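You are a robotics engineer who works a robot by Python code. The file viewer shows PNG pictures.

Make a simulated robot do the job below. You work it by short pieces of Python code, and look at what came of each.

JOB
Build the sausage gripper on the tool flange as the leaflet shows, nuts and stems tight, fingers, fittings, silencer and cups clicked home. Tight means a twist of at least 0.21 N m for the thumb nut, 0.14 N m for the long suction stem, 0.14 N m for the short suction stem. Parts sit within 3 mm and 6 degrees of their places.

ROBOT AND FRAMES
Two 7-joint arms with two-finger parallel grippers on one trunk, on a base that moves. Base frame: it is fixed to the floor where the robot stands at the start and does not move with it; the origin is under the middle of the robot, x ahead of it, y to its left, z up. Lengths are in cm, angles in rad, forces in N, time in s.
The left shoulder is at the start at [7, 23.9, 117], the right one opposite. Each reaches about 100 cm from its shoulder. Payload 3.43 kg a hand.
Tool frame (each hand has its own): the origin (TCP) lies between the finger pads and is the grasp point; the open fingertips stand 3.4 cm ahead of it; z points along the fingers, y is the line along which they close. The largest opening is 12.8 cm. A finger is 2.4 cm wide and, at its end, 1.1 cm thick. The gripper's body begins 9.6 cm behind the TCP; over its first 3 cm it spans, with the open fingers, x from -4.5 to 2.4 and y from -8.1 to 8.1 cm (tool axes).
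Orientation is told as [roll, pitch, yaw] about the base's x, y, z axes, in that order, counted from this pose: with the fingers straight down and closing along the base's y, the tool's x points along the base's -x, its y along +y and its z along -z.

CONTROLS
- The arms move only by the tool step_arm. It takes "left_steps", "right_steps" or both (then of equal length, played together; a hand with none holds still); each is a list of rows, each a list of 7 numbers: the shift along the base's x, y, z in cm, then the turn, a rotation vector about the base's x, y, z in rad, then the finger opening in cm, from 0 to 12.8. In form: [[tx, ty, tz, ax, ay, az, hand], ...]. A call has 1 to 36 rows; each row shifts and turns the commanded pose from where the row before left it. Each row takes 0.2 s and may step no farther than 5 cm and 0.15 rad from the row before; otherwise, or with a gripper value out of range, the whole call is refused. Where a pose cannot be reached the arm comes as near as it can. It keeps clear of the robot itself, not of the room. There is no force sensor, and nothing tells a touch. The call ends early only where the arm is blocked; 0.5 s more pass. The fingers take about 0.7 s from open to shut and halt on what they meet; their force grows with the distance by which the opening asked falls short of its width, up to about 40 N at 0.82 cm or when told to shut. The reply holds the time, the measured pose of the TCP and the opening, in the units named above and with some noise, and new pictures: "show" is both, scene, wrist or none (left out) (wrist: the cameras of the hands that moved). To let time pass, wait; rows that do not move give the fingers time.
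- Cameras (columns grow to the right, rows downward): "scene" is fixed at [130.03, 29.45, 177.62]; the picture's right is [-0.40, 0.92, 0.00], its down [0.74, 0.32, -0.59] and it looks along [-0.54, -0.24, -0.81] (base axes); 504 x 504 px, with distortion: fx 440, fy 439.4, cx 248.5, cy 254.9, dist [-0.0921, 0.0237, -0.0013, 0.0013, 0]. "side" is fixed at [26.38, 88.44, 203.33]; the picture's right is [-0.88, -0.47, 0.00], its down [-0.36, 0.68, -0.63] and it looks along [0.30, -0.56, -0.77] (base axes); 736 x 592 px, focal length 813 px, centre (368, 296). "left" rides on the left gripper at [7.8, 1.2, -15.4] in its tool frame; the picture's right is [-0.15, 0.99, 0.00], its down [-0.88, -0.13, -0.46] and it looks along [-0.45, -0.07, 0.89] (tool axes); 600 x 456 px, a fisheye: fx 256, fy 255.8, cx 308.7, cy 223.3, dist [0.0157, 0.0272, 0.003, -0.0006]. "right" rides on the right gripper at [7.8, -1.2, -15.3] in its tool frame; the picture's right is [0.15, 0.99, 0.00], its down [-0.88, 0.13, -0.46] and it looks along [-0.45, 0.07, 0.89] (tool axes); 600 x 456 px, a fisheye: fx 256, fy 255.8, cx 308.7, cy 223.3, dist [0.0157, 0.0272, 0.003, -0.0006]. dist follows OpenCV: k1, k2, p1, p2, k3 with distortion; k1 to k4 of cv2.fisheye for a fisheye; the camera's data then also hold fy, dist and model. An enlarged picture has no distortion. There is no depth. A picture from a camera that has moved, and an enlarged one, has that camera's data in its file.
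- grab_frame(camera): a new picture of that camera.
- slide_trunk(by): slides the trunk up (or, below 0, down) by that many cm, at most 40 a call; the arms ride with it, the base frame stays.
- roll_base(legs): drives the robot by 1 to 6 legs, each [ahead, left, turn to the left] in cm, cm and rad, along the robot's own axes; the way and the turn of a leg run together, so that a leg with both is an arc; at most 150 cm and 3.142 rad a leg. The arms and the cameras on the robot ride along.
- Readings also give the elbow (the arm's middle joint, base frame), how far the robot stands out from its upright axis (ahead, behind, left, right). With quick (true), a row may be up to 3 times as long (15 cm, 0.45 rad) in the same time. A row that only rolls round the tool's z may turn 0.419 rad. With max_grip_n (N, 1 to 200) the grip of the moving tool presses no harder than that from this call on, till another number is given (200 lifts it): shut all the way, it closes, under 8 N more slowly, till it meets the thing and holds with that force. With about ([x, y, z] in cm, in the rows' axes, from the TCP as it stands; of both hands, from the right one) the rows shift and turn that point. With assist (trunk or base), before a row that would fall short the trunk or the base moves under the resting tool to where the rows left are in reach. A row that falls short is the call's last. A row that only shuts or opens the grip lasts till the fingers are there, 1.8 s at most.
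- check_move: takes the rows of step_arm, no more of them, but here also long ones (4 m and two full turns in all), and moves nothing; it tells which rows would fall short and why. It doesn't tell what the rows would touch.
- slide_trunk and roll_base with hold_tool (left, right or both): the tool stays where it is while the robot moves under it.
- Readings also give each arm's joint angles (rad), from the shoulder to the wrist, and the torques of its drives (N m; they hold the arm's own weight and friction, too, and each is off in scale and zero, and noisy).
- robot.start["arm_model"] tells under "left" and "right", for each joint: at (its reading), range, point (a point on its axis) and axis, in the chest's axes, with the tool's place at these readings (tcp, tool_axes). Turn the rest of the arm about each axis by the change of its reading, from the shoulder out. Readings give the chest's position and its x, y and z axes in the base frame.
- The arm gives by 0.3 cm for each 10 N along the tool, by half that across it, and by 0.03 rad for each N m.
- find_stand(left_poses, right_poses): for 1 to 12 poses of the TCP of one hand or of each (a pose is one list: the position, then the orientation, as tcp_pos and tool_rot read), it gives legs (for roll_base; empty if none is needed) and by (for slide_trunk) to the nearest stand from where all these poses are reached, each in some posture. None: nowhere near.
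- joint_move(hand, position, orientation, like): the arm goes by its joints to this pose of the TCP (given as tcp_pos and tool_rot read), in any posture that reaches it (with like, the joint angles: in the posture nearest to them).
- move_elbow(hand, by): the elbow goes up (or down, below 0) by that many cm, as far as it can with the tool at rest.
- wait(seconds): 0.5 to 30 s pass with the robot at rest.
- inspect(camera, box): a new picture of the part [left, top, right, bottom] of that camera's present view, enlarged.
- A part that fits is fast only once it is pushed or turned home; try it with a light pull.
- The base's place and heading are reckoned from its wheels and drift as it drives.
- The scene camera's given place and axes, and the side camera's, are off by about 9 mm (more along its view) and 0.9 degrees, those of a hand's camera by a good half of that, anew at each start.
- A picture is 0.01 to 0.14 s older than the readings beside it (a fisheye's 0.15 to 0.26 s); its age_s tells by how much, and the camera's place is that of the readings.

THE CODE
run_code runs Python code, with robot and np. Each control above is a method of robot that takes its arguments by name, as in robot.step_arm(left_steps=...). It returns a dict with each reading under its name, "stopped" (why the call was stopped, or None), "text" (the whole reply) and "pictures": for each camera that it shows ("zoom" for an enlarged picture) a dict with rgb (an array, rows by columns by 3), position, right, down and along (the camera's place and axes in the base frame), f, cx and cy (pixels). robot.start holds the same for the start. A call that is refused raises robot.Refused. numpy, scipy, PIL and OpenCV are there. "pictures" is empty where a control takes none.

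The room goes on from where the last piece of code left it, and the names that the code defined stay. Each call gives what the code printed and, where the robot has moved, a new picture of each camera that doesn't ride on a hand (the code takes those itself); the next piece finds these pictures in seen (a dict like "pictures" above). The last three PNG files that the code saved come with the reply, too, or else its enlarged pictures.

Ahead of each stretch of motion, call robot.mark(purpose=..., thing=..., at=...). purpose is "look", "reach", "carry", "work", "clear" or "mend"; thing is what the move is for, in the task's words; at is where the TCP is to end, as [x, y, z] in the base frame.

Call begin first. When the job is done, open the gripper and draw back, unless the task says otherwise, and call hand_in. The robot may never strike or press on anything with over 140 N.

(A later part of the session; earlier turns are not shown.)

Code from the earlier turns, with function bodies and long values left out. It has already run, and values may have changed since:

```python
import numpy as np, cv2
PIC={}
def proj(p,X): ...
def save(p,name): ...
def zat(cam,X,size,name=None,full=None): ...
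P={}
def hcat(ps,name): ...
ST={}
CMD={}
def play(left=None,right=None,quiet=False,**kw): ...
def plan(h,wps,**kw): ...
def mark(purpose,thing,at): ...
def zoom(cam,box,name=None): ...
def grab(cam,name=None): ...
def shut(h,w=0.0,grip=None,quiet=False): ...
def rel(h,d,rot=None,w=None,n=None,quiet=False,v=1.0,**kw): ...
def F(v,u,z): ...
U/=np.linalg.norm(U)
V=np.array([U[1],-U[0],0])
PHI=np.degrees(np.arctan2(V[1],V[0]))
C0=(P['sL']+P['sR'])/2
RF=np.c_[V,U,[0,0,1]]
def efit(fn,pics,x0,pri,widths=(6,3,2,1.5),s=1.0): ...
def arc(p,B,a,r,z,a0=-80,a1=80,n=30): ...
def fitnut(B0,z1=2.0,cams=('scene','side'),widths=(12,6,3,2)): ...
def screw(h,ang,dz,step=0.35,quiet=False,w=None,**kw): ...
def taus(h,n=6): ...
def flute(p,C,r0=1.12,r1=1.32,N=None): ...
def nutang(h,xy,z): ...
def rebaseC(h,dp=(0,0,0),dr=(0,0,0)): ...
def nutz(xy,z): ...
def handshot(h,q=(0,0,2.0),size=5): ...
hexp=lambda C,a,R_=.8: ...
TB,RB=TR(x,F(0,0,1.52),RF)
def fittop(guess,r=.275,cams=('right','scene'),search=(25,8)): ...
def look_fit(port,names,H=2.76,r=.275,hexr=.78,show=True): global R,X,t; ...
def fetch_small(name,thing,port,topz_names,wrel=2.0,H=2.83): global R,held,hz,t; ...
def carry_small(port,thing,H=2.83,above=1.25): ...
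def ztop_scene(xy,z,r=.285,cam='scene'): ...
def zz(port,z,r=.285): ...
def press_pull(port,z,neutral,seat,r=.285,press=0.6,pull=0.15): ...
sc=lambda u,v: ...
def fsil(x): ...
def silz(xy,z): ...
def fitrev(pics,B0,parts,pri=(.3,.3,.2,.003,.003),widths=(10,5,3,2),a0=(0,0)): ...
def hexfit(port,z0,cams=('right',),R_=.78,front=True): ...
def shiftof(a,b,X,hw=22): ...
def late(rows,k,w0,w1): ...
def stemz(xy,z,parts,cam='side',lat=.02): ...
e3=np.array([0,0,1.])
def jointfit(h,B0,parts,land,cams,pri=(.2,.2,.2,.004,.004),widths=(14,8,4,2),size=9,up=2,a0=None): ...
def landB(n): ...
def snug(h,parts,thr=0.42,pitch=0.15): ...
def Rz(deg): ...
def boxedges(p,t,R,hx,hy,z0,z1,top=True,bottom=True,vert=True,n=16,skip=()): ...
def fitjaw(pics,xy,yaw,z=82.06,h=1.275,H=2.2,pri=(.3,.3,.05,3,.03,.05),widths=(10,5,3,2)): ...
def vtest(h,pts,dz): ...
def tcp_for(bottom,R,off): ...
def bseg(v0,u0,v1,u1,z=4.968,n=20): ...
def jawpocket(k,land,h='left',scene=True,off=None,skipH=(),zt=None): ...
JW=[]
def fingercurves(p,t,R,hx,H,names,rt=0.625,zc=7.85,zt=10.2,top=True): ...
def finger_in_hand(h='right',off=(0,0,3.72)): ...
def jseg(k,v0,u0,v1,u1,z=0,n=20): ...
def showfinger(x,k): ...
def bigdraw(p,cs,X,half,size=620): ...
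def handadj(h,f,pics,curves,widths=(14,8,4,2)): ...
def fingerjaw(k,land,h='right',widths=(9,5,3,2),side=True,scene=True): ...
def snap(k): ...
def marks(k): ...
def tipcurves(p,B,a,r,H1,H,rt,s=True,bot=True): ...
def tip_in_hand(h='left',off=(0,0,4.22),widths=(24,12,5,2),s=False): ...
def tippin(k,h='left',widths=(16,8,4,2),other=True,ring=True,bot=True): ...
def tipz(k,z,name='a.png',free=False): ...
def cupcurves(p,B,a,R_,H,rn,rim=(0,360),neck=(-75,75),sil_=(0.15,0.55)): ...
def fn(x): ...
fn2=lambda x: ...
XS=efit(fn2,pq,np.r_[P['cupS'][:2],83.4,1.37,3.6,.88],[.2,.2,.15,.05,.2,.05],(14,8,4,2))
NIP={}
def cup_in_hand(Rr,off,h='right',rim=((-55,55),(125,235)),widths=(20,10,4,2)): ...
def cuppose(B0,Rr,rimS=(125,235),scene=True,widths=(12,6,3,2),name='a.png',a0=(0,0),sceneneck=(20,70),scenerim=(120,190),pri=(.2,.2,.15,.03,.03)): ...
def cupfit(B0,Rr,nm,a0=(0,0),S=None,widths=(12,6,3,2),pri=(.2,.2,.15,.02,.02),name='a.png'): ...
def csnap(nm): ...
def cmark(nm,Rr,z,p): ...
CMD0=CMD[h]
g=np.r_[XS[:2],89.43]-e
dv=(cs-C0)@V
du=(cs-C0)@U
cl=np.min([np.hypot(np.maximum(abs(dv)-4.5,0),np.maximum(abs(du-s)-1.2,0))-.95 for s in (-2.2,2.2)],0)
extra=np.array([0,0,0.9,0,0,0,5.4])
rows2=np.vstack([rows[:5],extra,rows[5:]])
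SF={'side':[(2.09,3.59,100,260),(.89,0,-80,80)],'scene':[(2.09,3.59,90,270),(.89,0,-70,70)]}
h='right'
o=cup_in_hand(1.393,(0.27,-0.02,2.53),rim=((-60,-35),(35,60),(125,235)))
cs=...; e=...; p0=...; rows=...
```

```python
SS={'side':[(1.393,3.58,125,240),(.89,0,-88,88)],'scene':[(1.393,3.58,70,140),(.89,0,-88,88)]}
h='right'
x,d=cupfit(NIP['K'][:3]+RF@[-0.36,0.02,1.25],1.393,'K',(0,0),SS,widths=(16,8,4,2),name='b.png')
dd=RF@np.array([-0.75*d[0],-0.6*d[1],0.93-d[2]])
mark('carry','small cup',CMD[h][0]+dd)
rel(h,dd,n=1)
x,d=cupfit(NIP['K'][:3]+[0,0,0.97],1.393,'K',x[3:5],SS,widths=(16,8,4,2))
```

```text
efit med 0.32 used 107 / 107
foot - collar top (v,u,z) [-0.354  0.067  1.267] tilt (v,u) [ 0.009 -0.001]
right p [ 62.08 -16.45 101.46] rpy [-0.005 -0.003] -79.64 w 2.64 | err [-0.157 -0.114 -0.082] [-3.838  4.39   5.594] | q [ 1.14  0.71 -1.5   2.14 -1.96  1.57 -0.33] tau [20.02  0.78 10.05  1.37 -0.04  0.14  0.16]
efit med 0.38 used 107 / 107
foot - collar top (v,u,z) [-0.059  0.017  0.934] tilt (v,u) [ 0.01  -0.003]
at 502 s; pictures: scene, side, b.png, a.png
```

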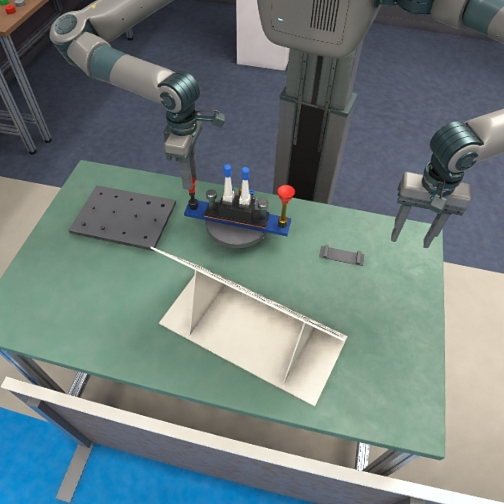

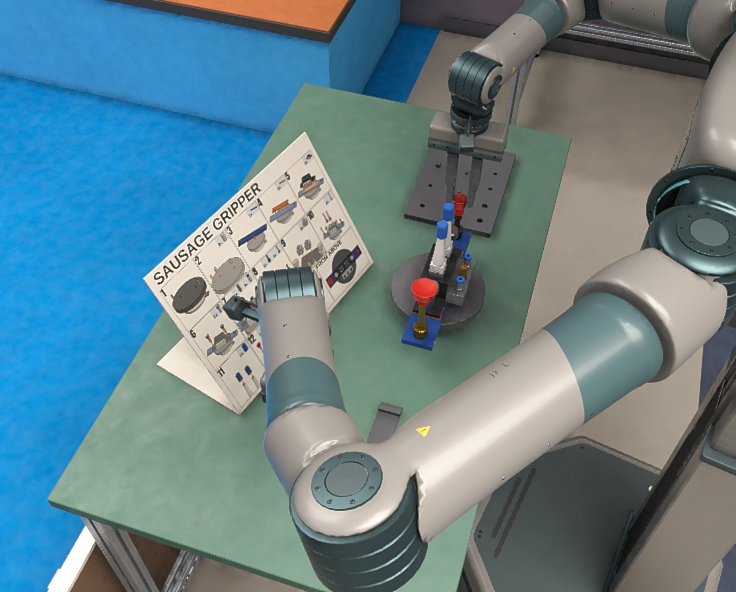

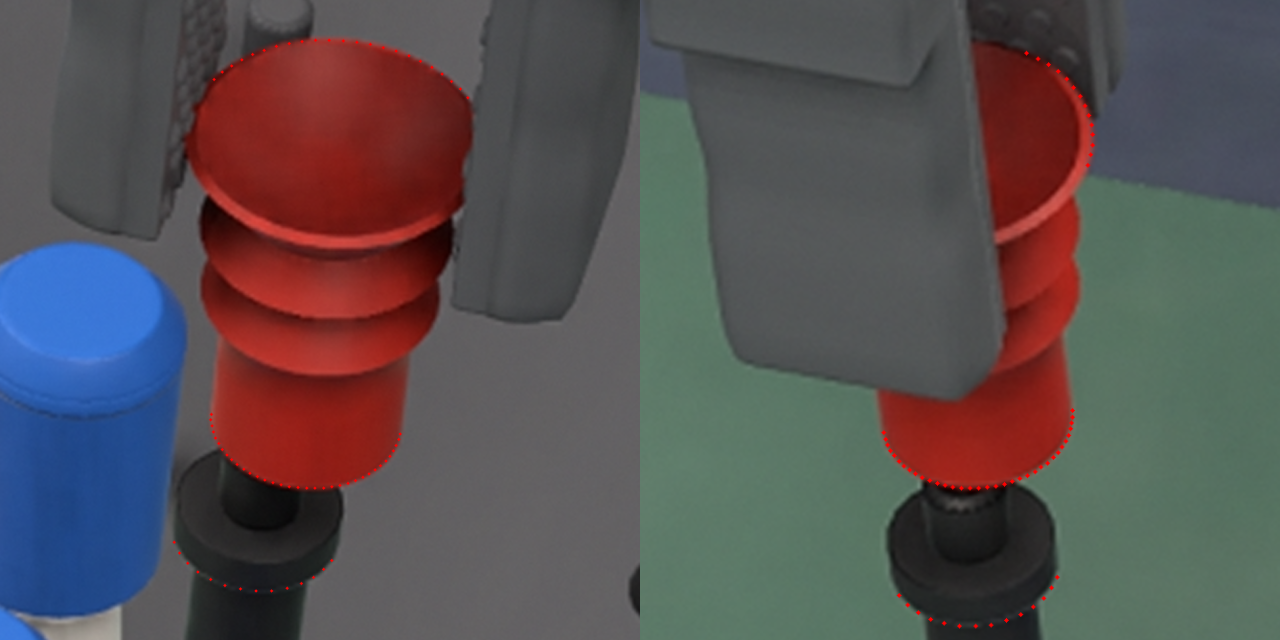

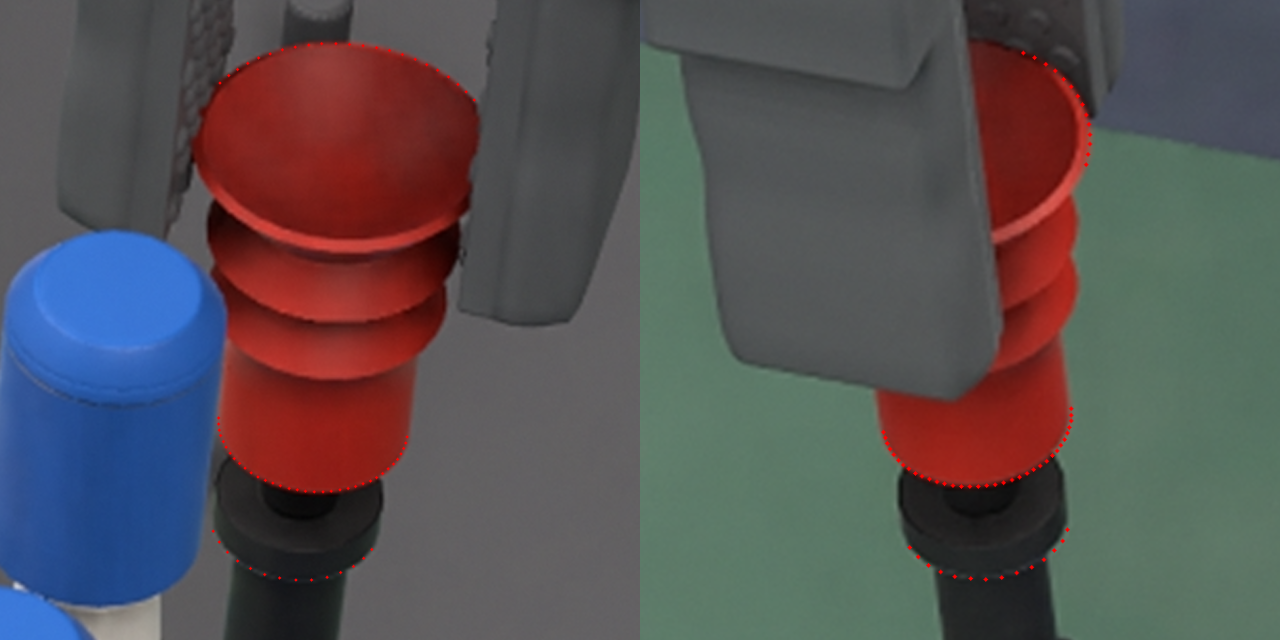

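```python
h='right'; pre=ST[h]['tau'].copy()
mark('carry','small cup',CMD[h][0]+[0,0,-0.84])
play(right=[np.r_[0.04*V+[0,0,-0.14],0,0,0,0],[0,0,-0.35,0,0,0,0],[0,0,-0.35,0,0,0,0]])
SS['side'][1]=(.89,0,-65,88)
x,d=cupfit(NIP['K'][:3]+[0,0,0.16],1.393,'K',x[3:5],SS,widths=(14,7,3,2),name='b.png'); print(ST[h]['tau']-pre); dcatch=d[2]
if d[2]<0.3:
    c0=csnap('K'); Xr=cmark('K',1.393,3.7,c0); Xp=NIP['K'][:3]+RF@np.array([-1.9,1.2,2.9])
    mark('work','small cup',CMD[h][0]+[0,0,-0.65])
    rel(h,[0,0,-0.65],n=3)
    c1=csnap('K'); print('cup',shiftof(c0,c1,Xr,hw=30),'pad',shiftof(c0,c1,Xp,hw=26),'dtau',ST[h]['tau']-pre)
    x,d=cupfit(NIP['K'][:3]+[0,0,0.04],1.393,'K',x[3:5],SS,widths=(10,5,3,2))
```

```text
right p [ 62.14 -16.35 100.54] rpy [-0.006 -0.003] -79.64 w 2.64 | err [-0.137 -0.021 -0.162] [-4.015  5.374  5.593] | q [ 1.13  0.7  -1.51  2.12 -1.97  1.56 -0.34] tau [19.99  2.11 10.17  1.   -0.24  0.12  0.09]
efit med 0.33 used 102 / 102
foot - collar top (v,u,z) [0.027 0.038 0.154] tilt (v,u) [0.012 0.   ]
[-0.03  1.33  0.12 -0.37 -0.2  -0.02 -0.07]
right p [ 62.23 -16.36 100.46] rpy [-0.003 -0.003] -79.64 w 2.64 | err [-0.047 -0.031  0.408] [-3.484  2.421  5.597] | q [ 1.13  0.7  -1.51  2.12 -1.97  1.56 -0.34] tau [14.84  0.59  6.83 -0.07 -0.63 -0.35  0.11]
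cup dz -0.103 lateral 0.042 score 0.98 pad dz -0.111 lateral 0.035 score 0.99 dtau [-5.18 -0.19 -3.22 -1.44 -0.59 -0.49 -0.05]
efit med 0.23 used 102 / 102
foot - collar top (v,u,z) [0.012 0.018 0.031] tilt (v,u) [0.008 0.   ]
at 503 s; pictures: scene, side, b.png, a.png
```

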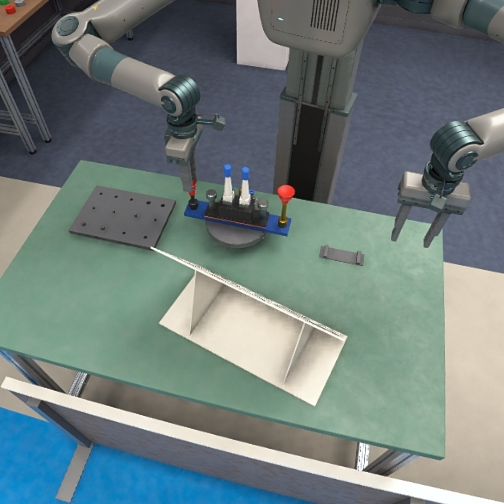

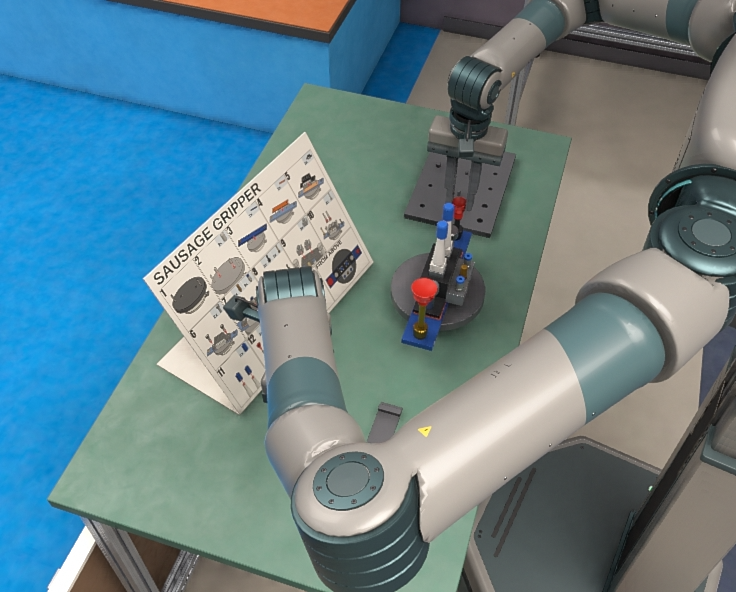

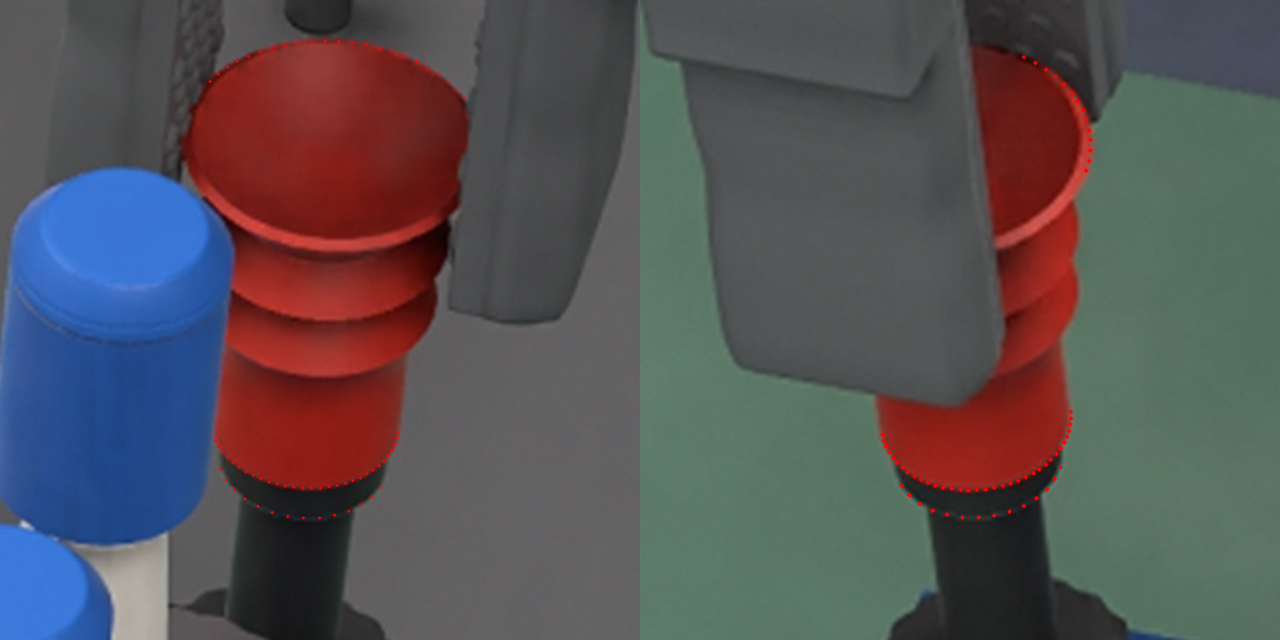

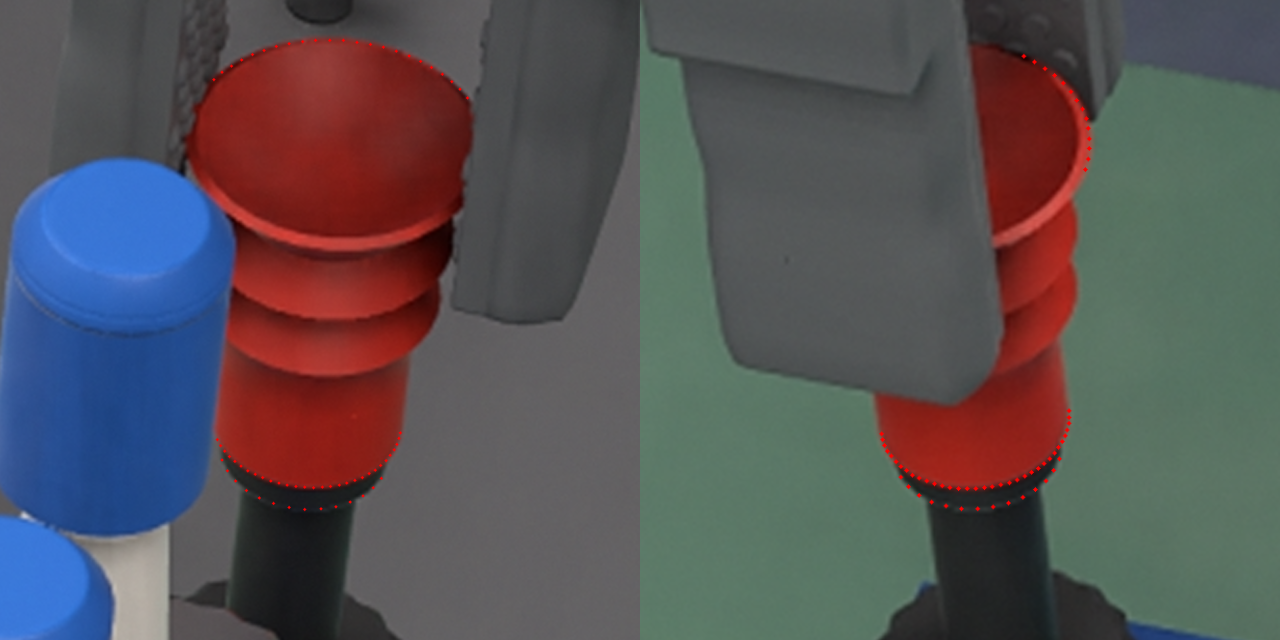

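```python
h='right'
mark('work','small cup',CMD[h][0]+[0,0,0.75])
rel(h,[0,0,0.75],n=3)
c2=csnap('K'); print('cup',shiftof(c1,c2,Xr,hw=30),'pad',shiftof(c1,c2,Xp,hw=26),'dtau',ST[h]['tau']-pre)
x,d=cupfit(NIP['K'][:3]+[0,0,0.05],1.393,'K',x[3:5],SS,widths=(10,5,3,2))
```

```text
right p [ 62.24 -16.37 100.46] rpy [-0.003 -0.003] -79.64 w 2.64 | err [-0.037 -0.041 -0.342] [-3.484  2.421  5.597] | q [ 1.13  0.7  -1.51  2.12 -1.97  1.56 -0.34] tau [21.89 -0.16 11.13  1.16 -0.51  0.07  0.23]
cup dz 0.012 lateral -0.006 score 0.99 pad dz 0.007 lateral 0.004 score 0.99 dtau [ 1.87 -0.94  1.08 -0.21 -0.47 -0.07  0.07]
efit med 0.38 used 102 / 102
foot - collar top (v,u,z) [0.015 0.015 0.035] tilt (v,u) [ 0.008 -0.   ]
at 504 s; pictures: scene, side, a.png
```

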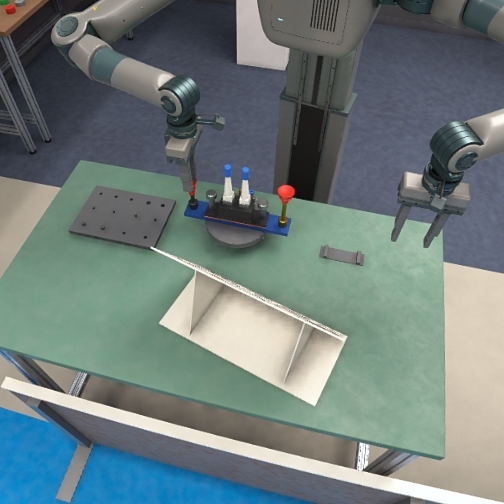

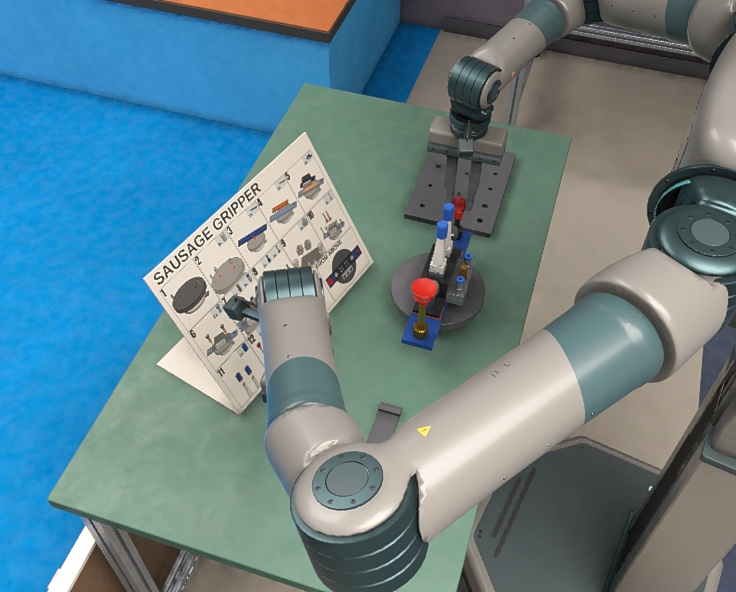

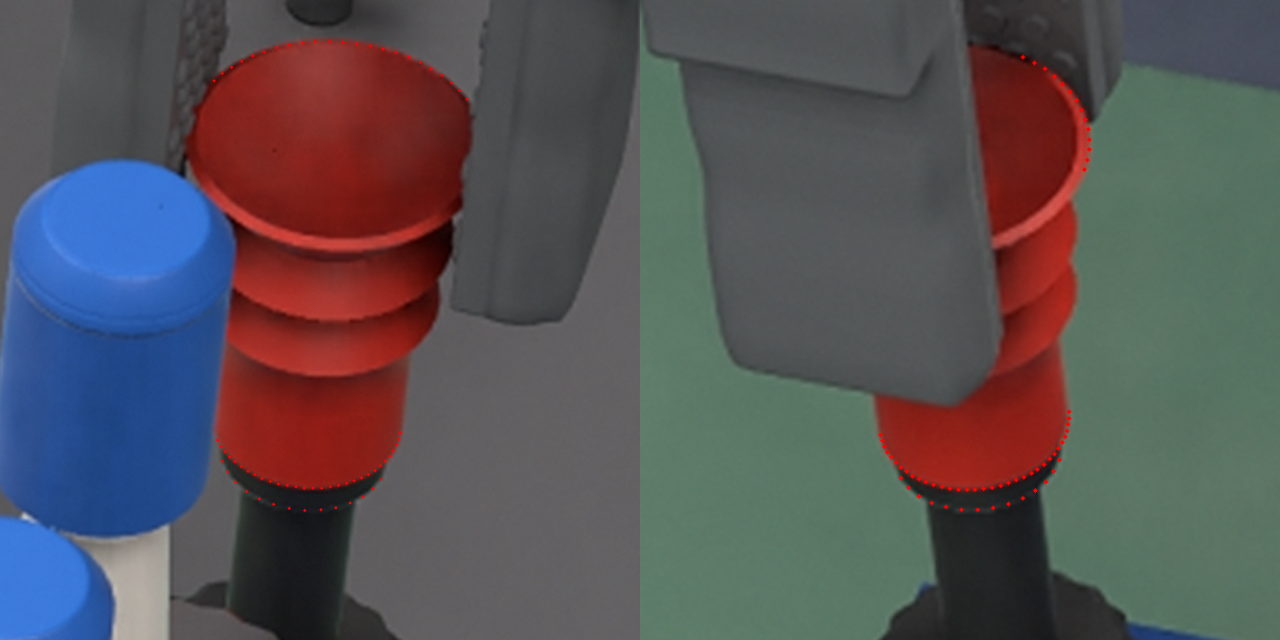

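```python
h='right'
CMD0=CMD[h]; rebaseC(h,(0,0,-0.28)); p0=CMD[h][0].copy(); g=np.array([62.0,-39.0,106.0])
rows=plan(h,[(p0+[0,0,3.8],None,4.2),(p0-5*U+[0,0,5.0],None,4.2),(g,None,4.2)],v=3.2,blend=2.0)
CMD[h]=CMD0
rows=np.vstack([[[0,0,-0.28,0,0,0,0],[0,0,0,0,0,0,0],[0,0,0,0,0,0,4.2],[0,0,0,0,0,0,4.2]],rows]); rows[2:,6]=4.2; rows[len(rows)-4:,6]=6.0
print(np.round(np.c_[np.cumsum(rows[:,:3],0)+CMD[h][0],rows[:,6]],1)); t_=robot.check_move(right_steps=np.array(rows).tolist())['text']; print(t_)
if 'every row' in t_:
    mark('clear','small cup',g); r=play(right=rows)
    SS2={'side':[(1.393,3.58,100,240),(.89,0,-65,88)],'scene':[(1.393,3.58,90,270),(.89,0,-88,88)]}
    cupfit(NIP['K'][:3]+[0,0,0.04],1.393,'K',(0,0),SS2,widths=(8,5,3,2),name='b.png')
    cupfit(NIP['Y'][:3]+[0,0,0.04],2.09,'Y',(0,0),SF,widths=(8,5,3,2),name='b.png')
    X=C0+[0,0,9]; hcat([zat('side',X,30),zat('scene',X,30)],'t.png')
    X=TB+RB@[-4.3,0,4.5]; hcat([zat('side',X,8),zat('scene',X,9)],'a.png')
```

```text
[[ 62.3 -16.3 100.5   0. ]
 [ 62.3 -16.3 100.5   0. ]
 [ 62.3 -16.3 100.5   4.2]
 [ 62.3 -16.3 100.5   4.2]
 [ 62.3 -16.3 102.1   4.2]
 [ 62.4 -17.3 104.4   4.2]
 [ 62.9 -20.1 105.2   4.2]
 [ 63.  -23.2 105.6   4.2]
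 [ 62.8 -26.3 105.7   4.2]
 [ 62.6 -29.4 105.7   4.2]
 [ 62.4 -32.5 105.8   6. ]
 [ 62.2 -35.6 105.9   6. ]
 [ 62.1 -37.9 106.    6. ]
 [ 62.  -39.  106.    6. ]]
every row is in reach
right p [ 61.88 -39.01 105.79] rpy [-0.003  0.002] -79.64 w 6.04 | err [-0.12 -0.01 -0.21] [1.437 3.307 5.605] | q [ 1.17  1.23 -1.42  2.12 -1.8   1.45 -0.85] tau [14.96  3.68 11.1   0.99 -0.01  0.31  0.2 ]
efit med 0.39 used 129 / 129
foot - collar top (v,u,z) [0.003 0.013 0.043] tilt (v,u) [-0.005 -0.008]
efit med 0.38 used 128 / 128
foot - collar top (v,u,z) [-0.001  0.015  0.048] tilt (v,u) [-0.002 -0.005]
at 508 s; pictures: scene, side, b.png, t.png, a.png
```

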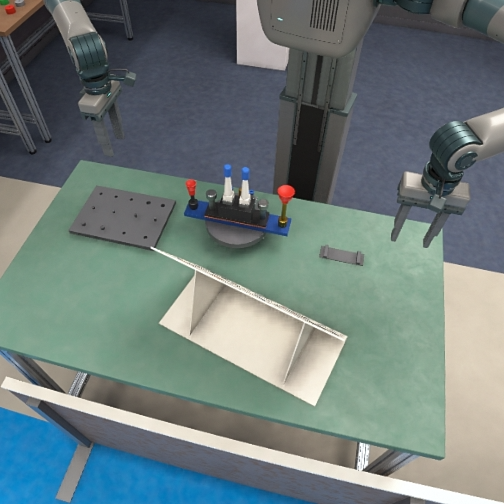

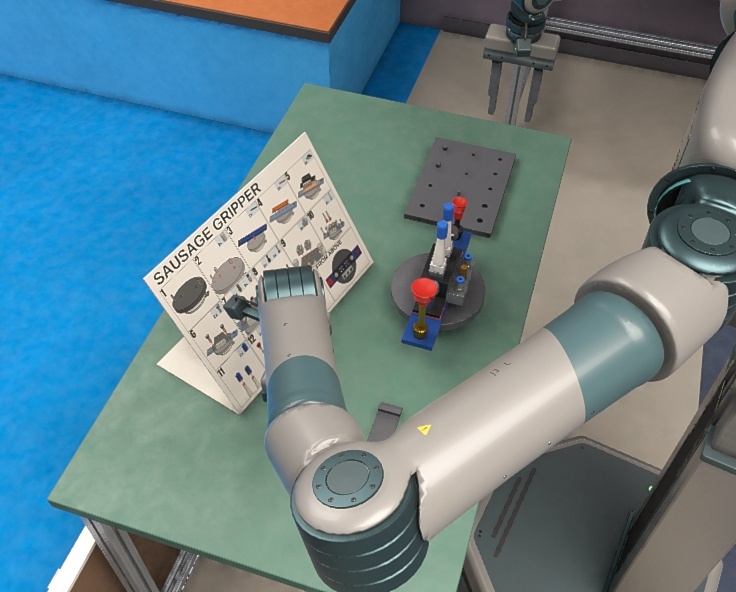

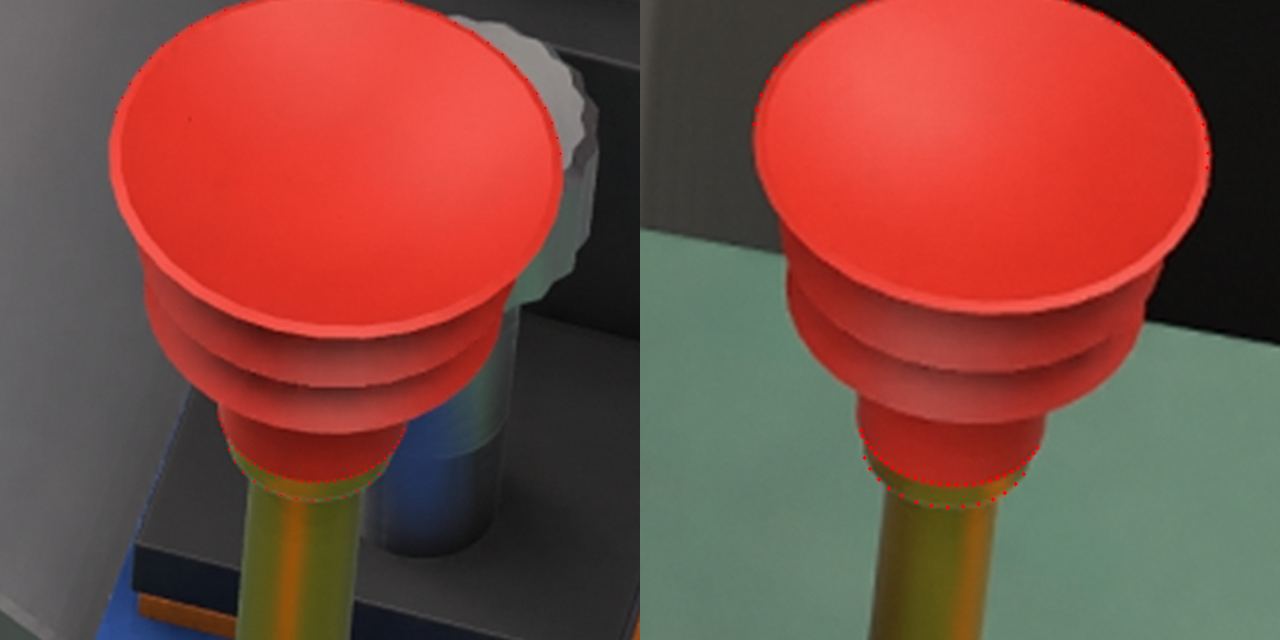

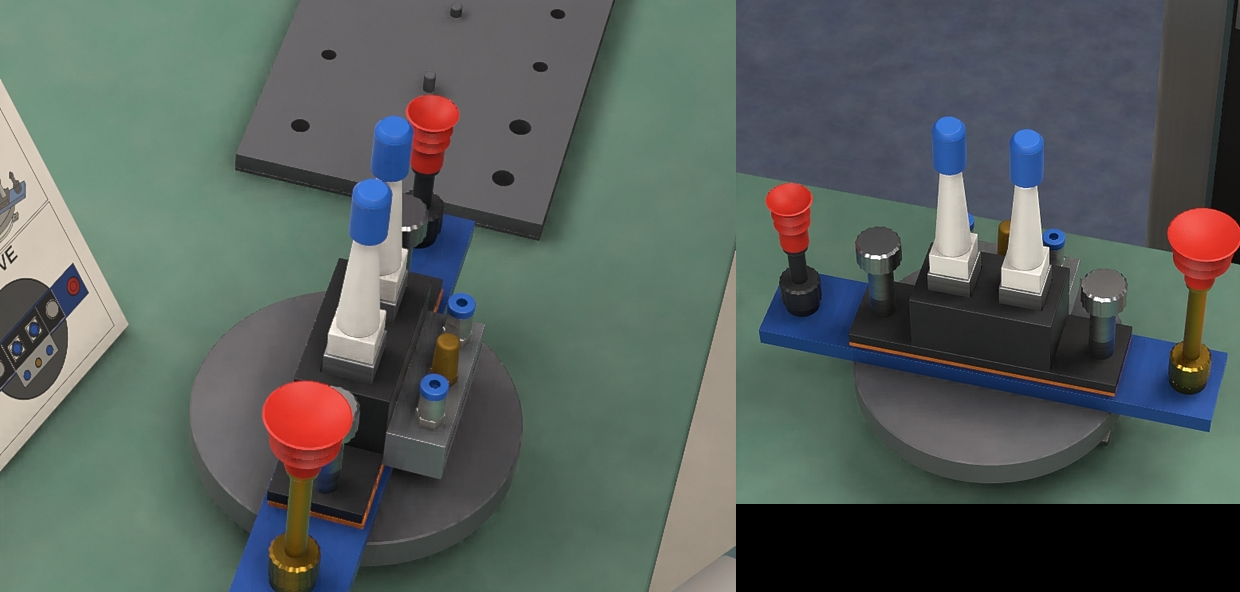

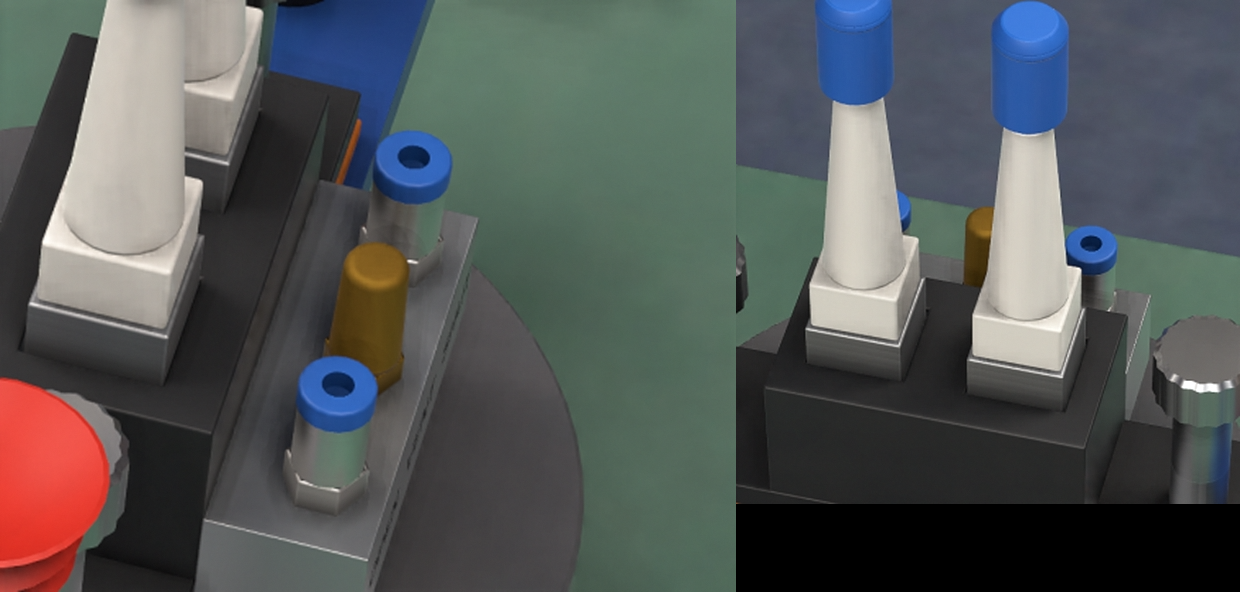

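```python
print('left fitting scene',ztop_scene(P['M3p'],94.55),'side',ztop_scene(P['M3p'],94.55,cam='side'))
print('right fitting side',ztop_scene(P['M1p'],94.55,cam='side'))
xy=P['M2p']; p=zat('scene',np.r_[xy[:2],93.8],3)
sg=1 if proj(p,arc(p,np.r_[xy[:2],91.8],e3,1,0,80,90,2))[:,0].mean()>proj(p,np.r_[xy[:2],91.8])[0,0] else -1
f=lambda x:[[arc(p,x,e3,.56,2.83,-sg*110,-sg*195,24)]]
xs=efit(f,[p],np.r_[xy[:2],91.8],[.005,.005,.3],(8,4,2)); print('silencer',xs[2])
im=[bigdraw(p,f(xs)[0],np.r_[xy[:2],94],1.6,500)]
for k in (0,1):
    X=JW[k][:3]+[0,0,.5]; ps=zat('scene',X,5)
    def fn(x):
        E=boxedges(ps,np.r_[JW[k][:2],x[0]],Rz(PHI),1.275,1.275,-1,0,n=24); G=boxedges(ps,np.r_[JW[k][:2],x[1]],Rz(PHI),1.191,1.191,0,1.47,n=24)
        return [[E['T0'],G['T0']]]
    xx=efit(fn,[ps],[95.24,95.3],[.2,.2],(4,3,2)); print('jaw top, finger foot',k,xx); im.append(bigdraw(ps,fn(xx)[0],X,2.4,500))
hcat(im,'a.png')
z=zoom('side',[285,225,375,330]); save(z['rgb'],'b.png')
hcat([PIC['scene0'],grab('scene')],'t.png')
```

```text
left fitting scene [94.522  0.034] side [94.479  0.025]
right fitting side [94.479  0.021]
efit med 0.18 used 24 / 24
silencer 91.79834697025188
efit med 0.18 used 36 / 40
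jaw top, finger foot 0 [95.23  95.384]
efit med 0.19 used 37 / 40
jaw top, finger foot 1 [95.235 95.392]
at 508 s; pictures: a.png, b.png, t.png
```

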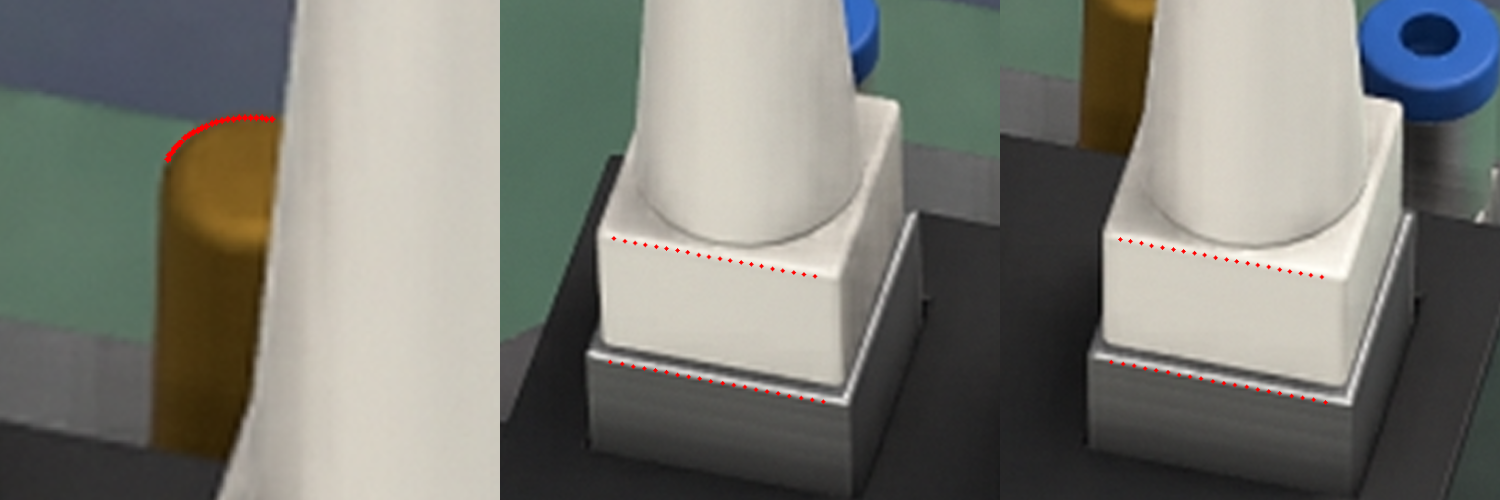

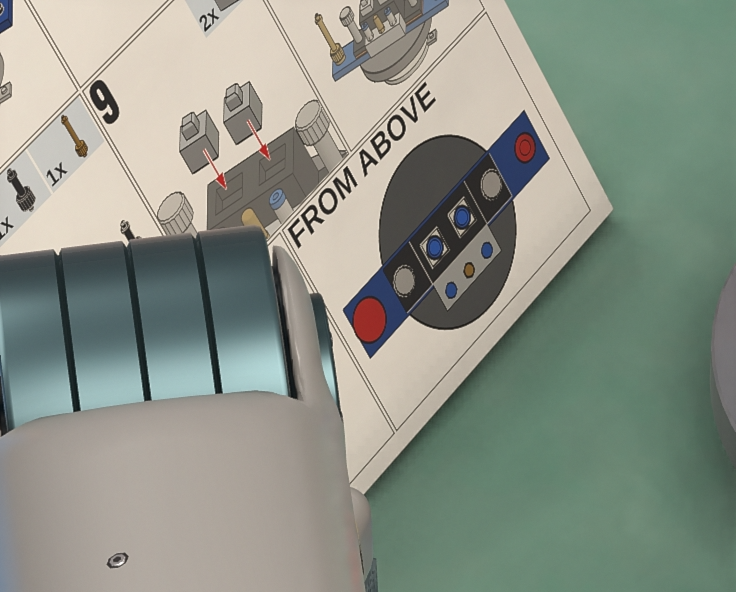

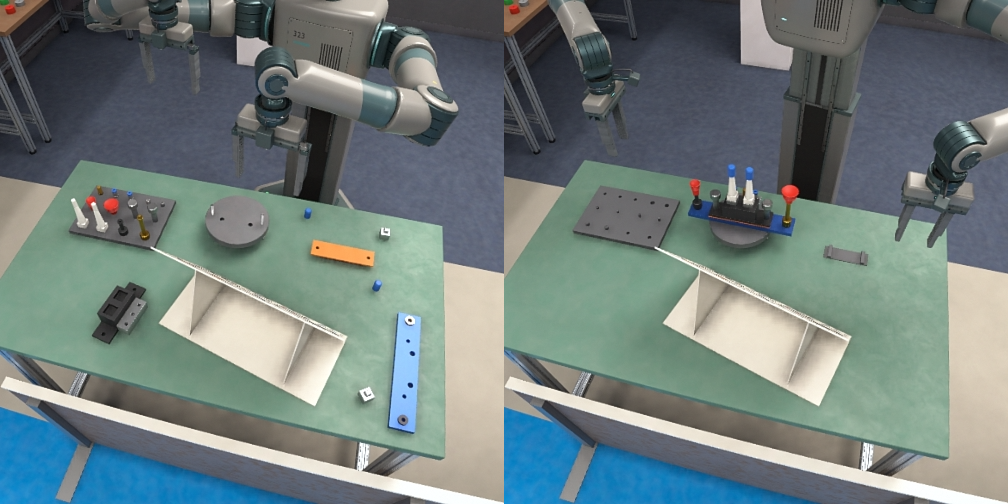

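Request:
hand_in()

```text
Handed in.
```

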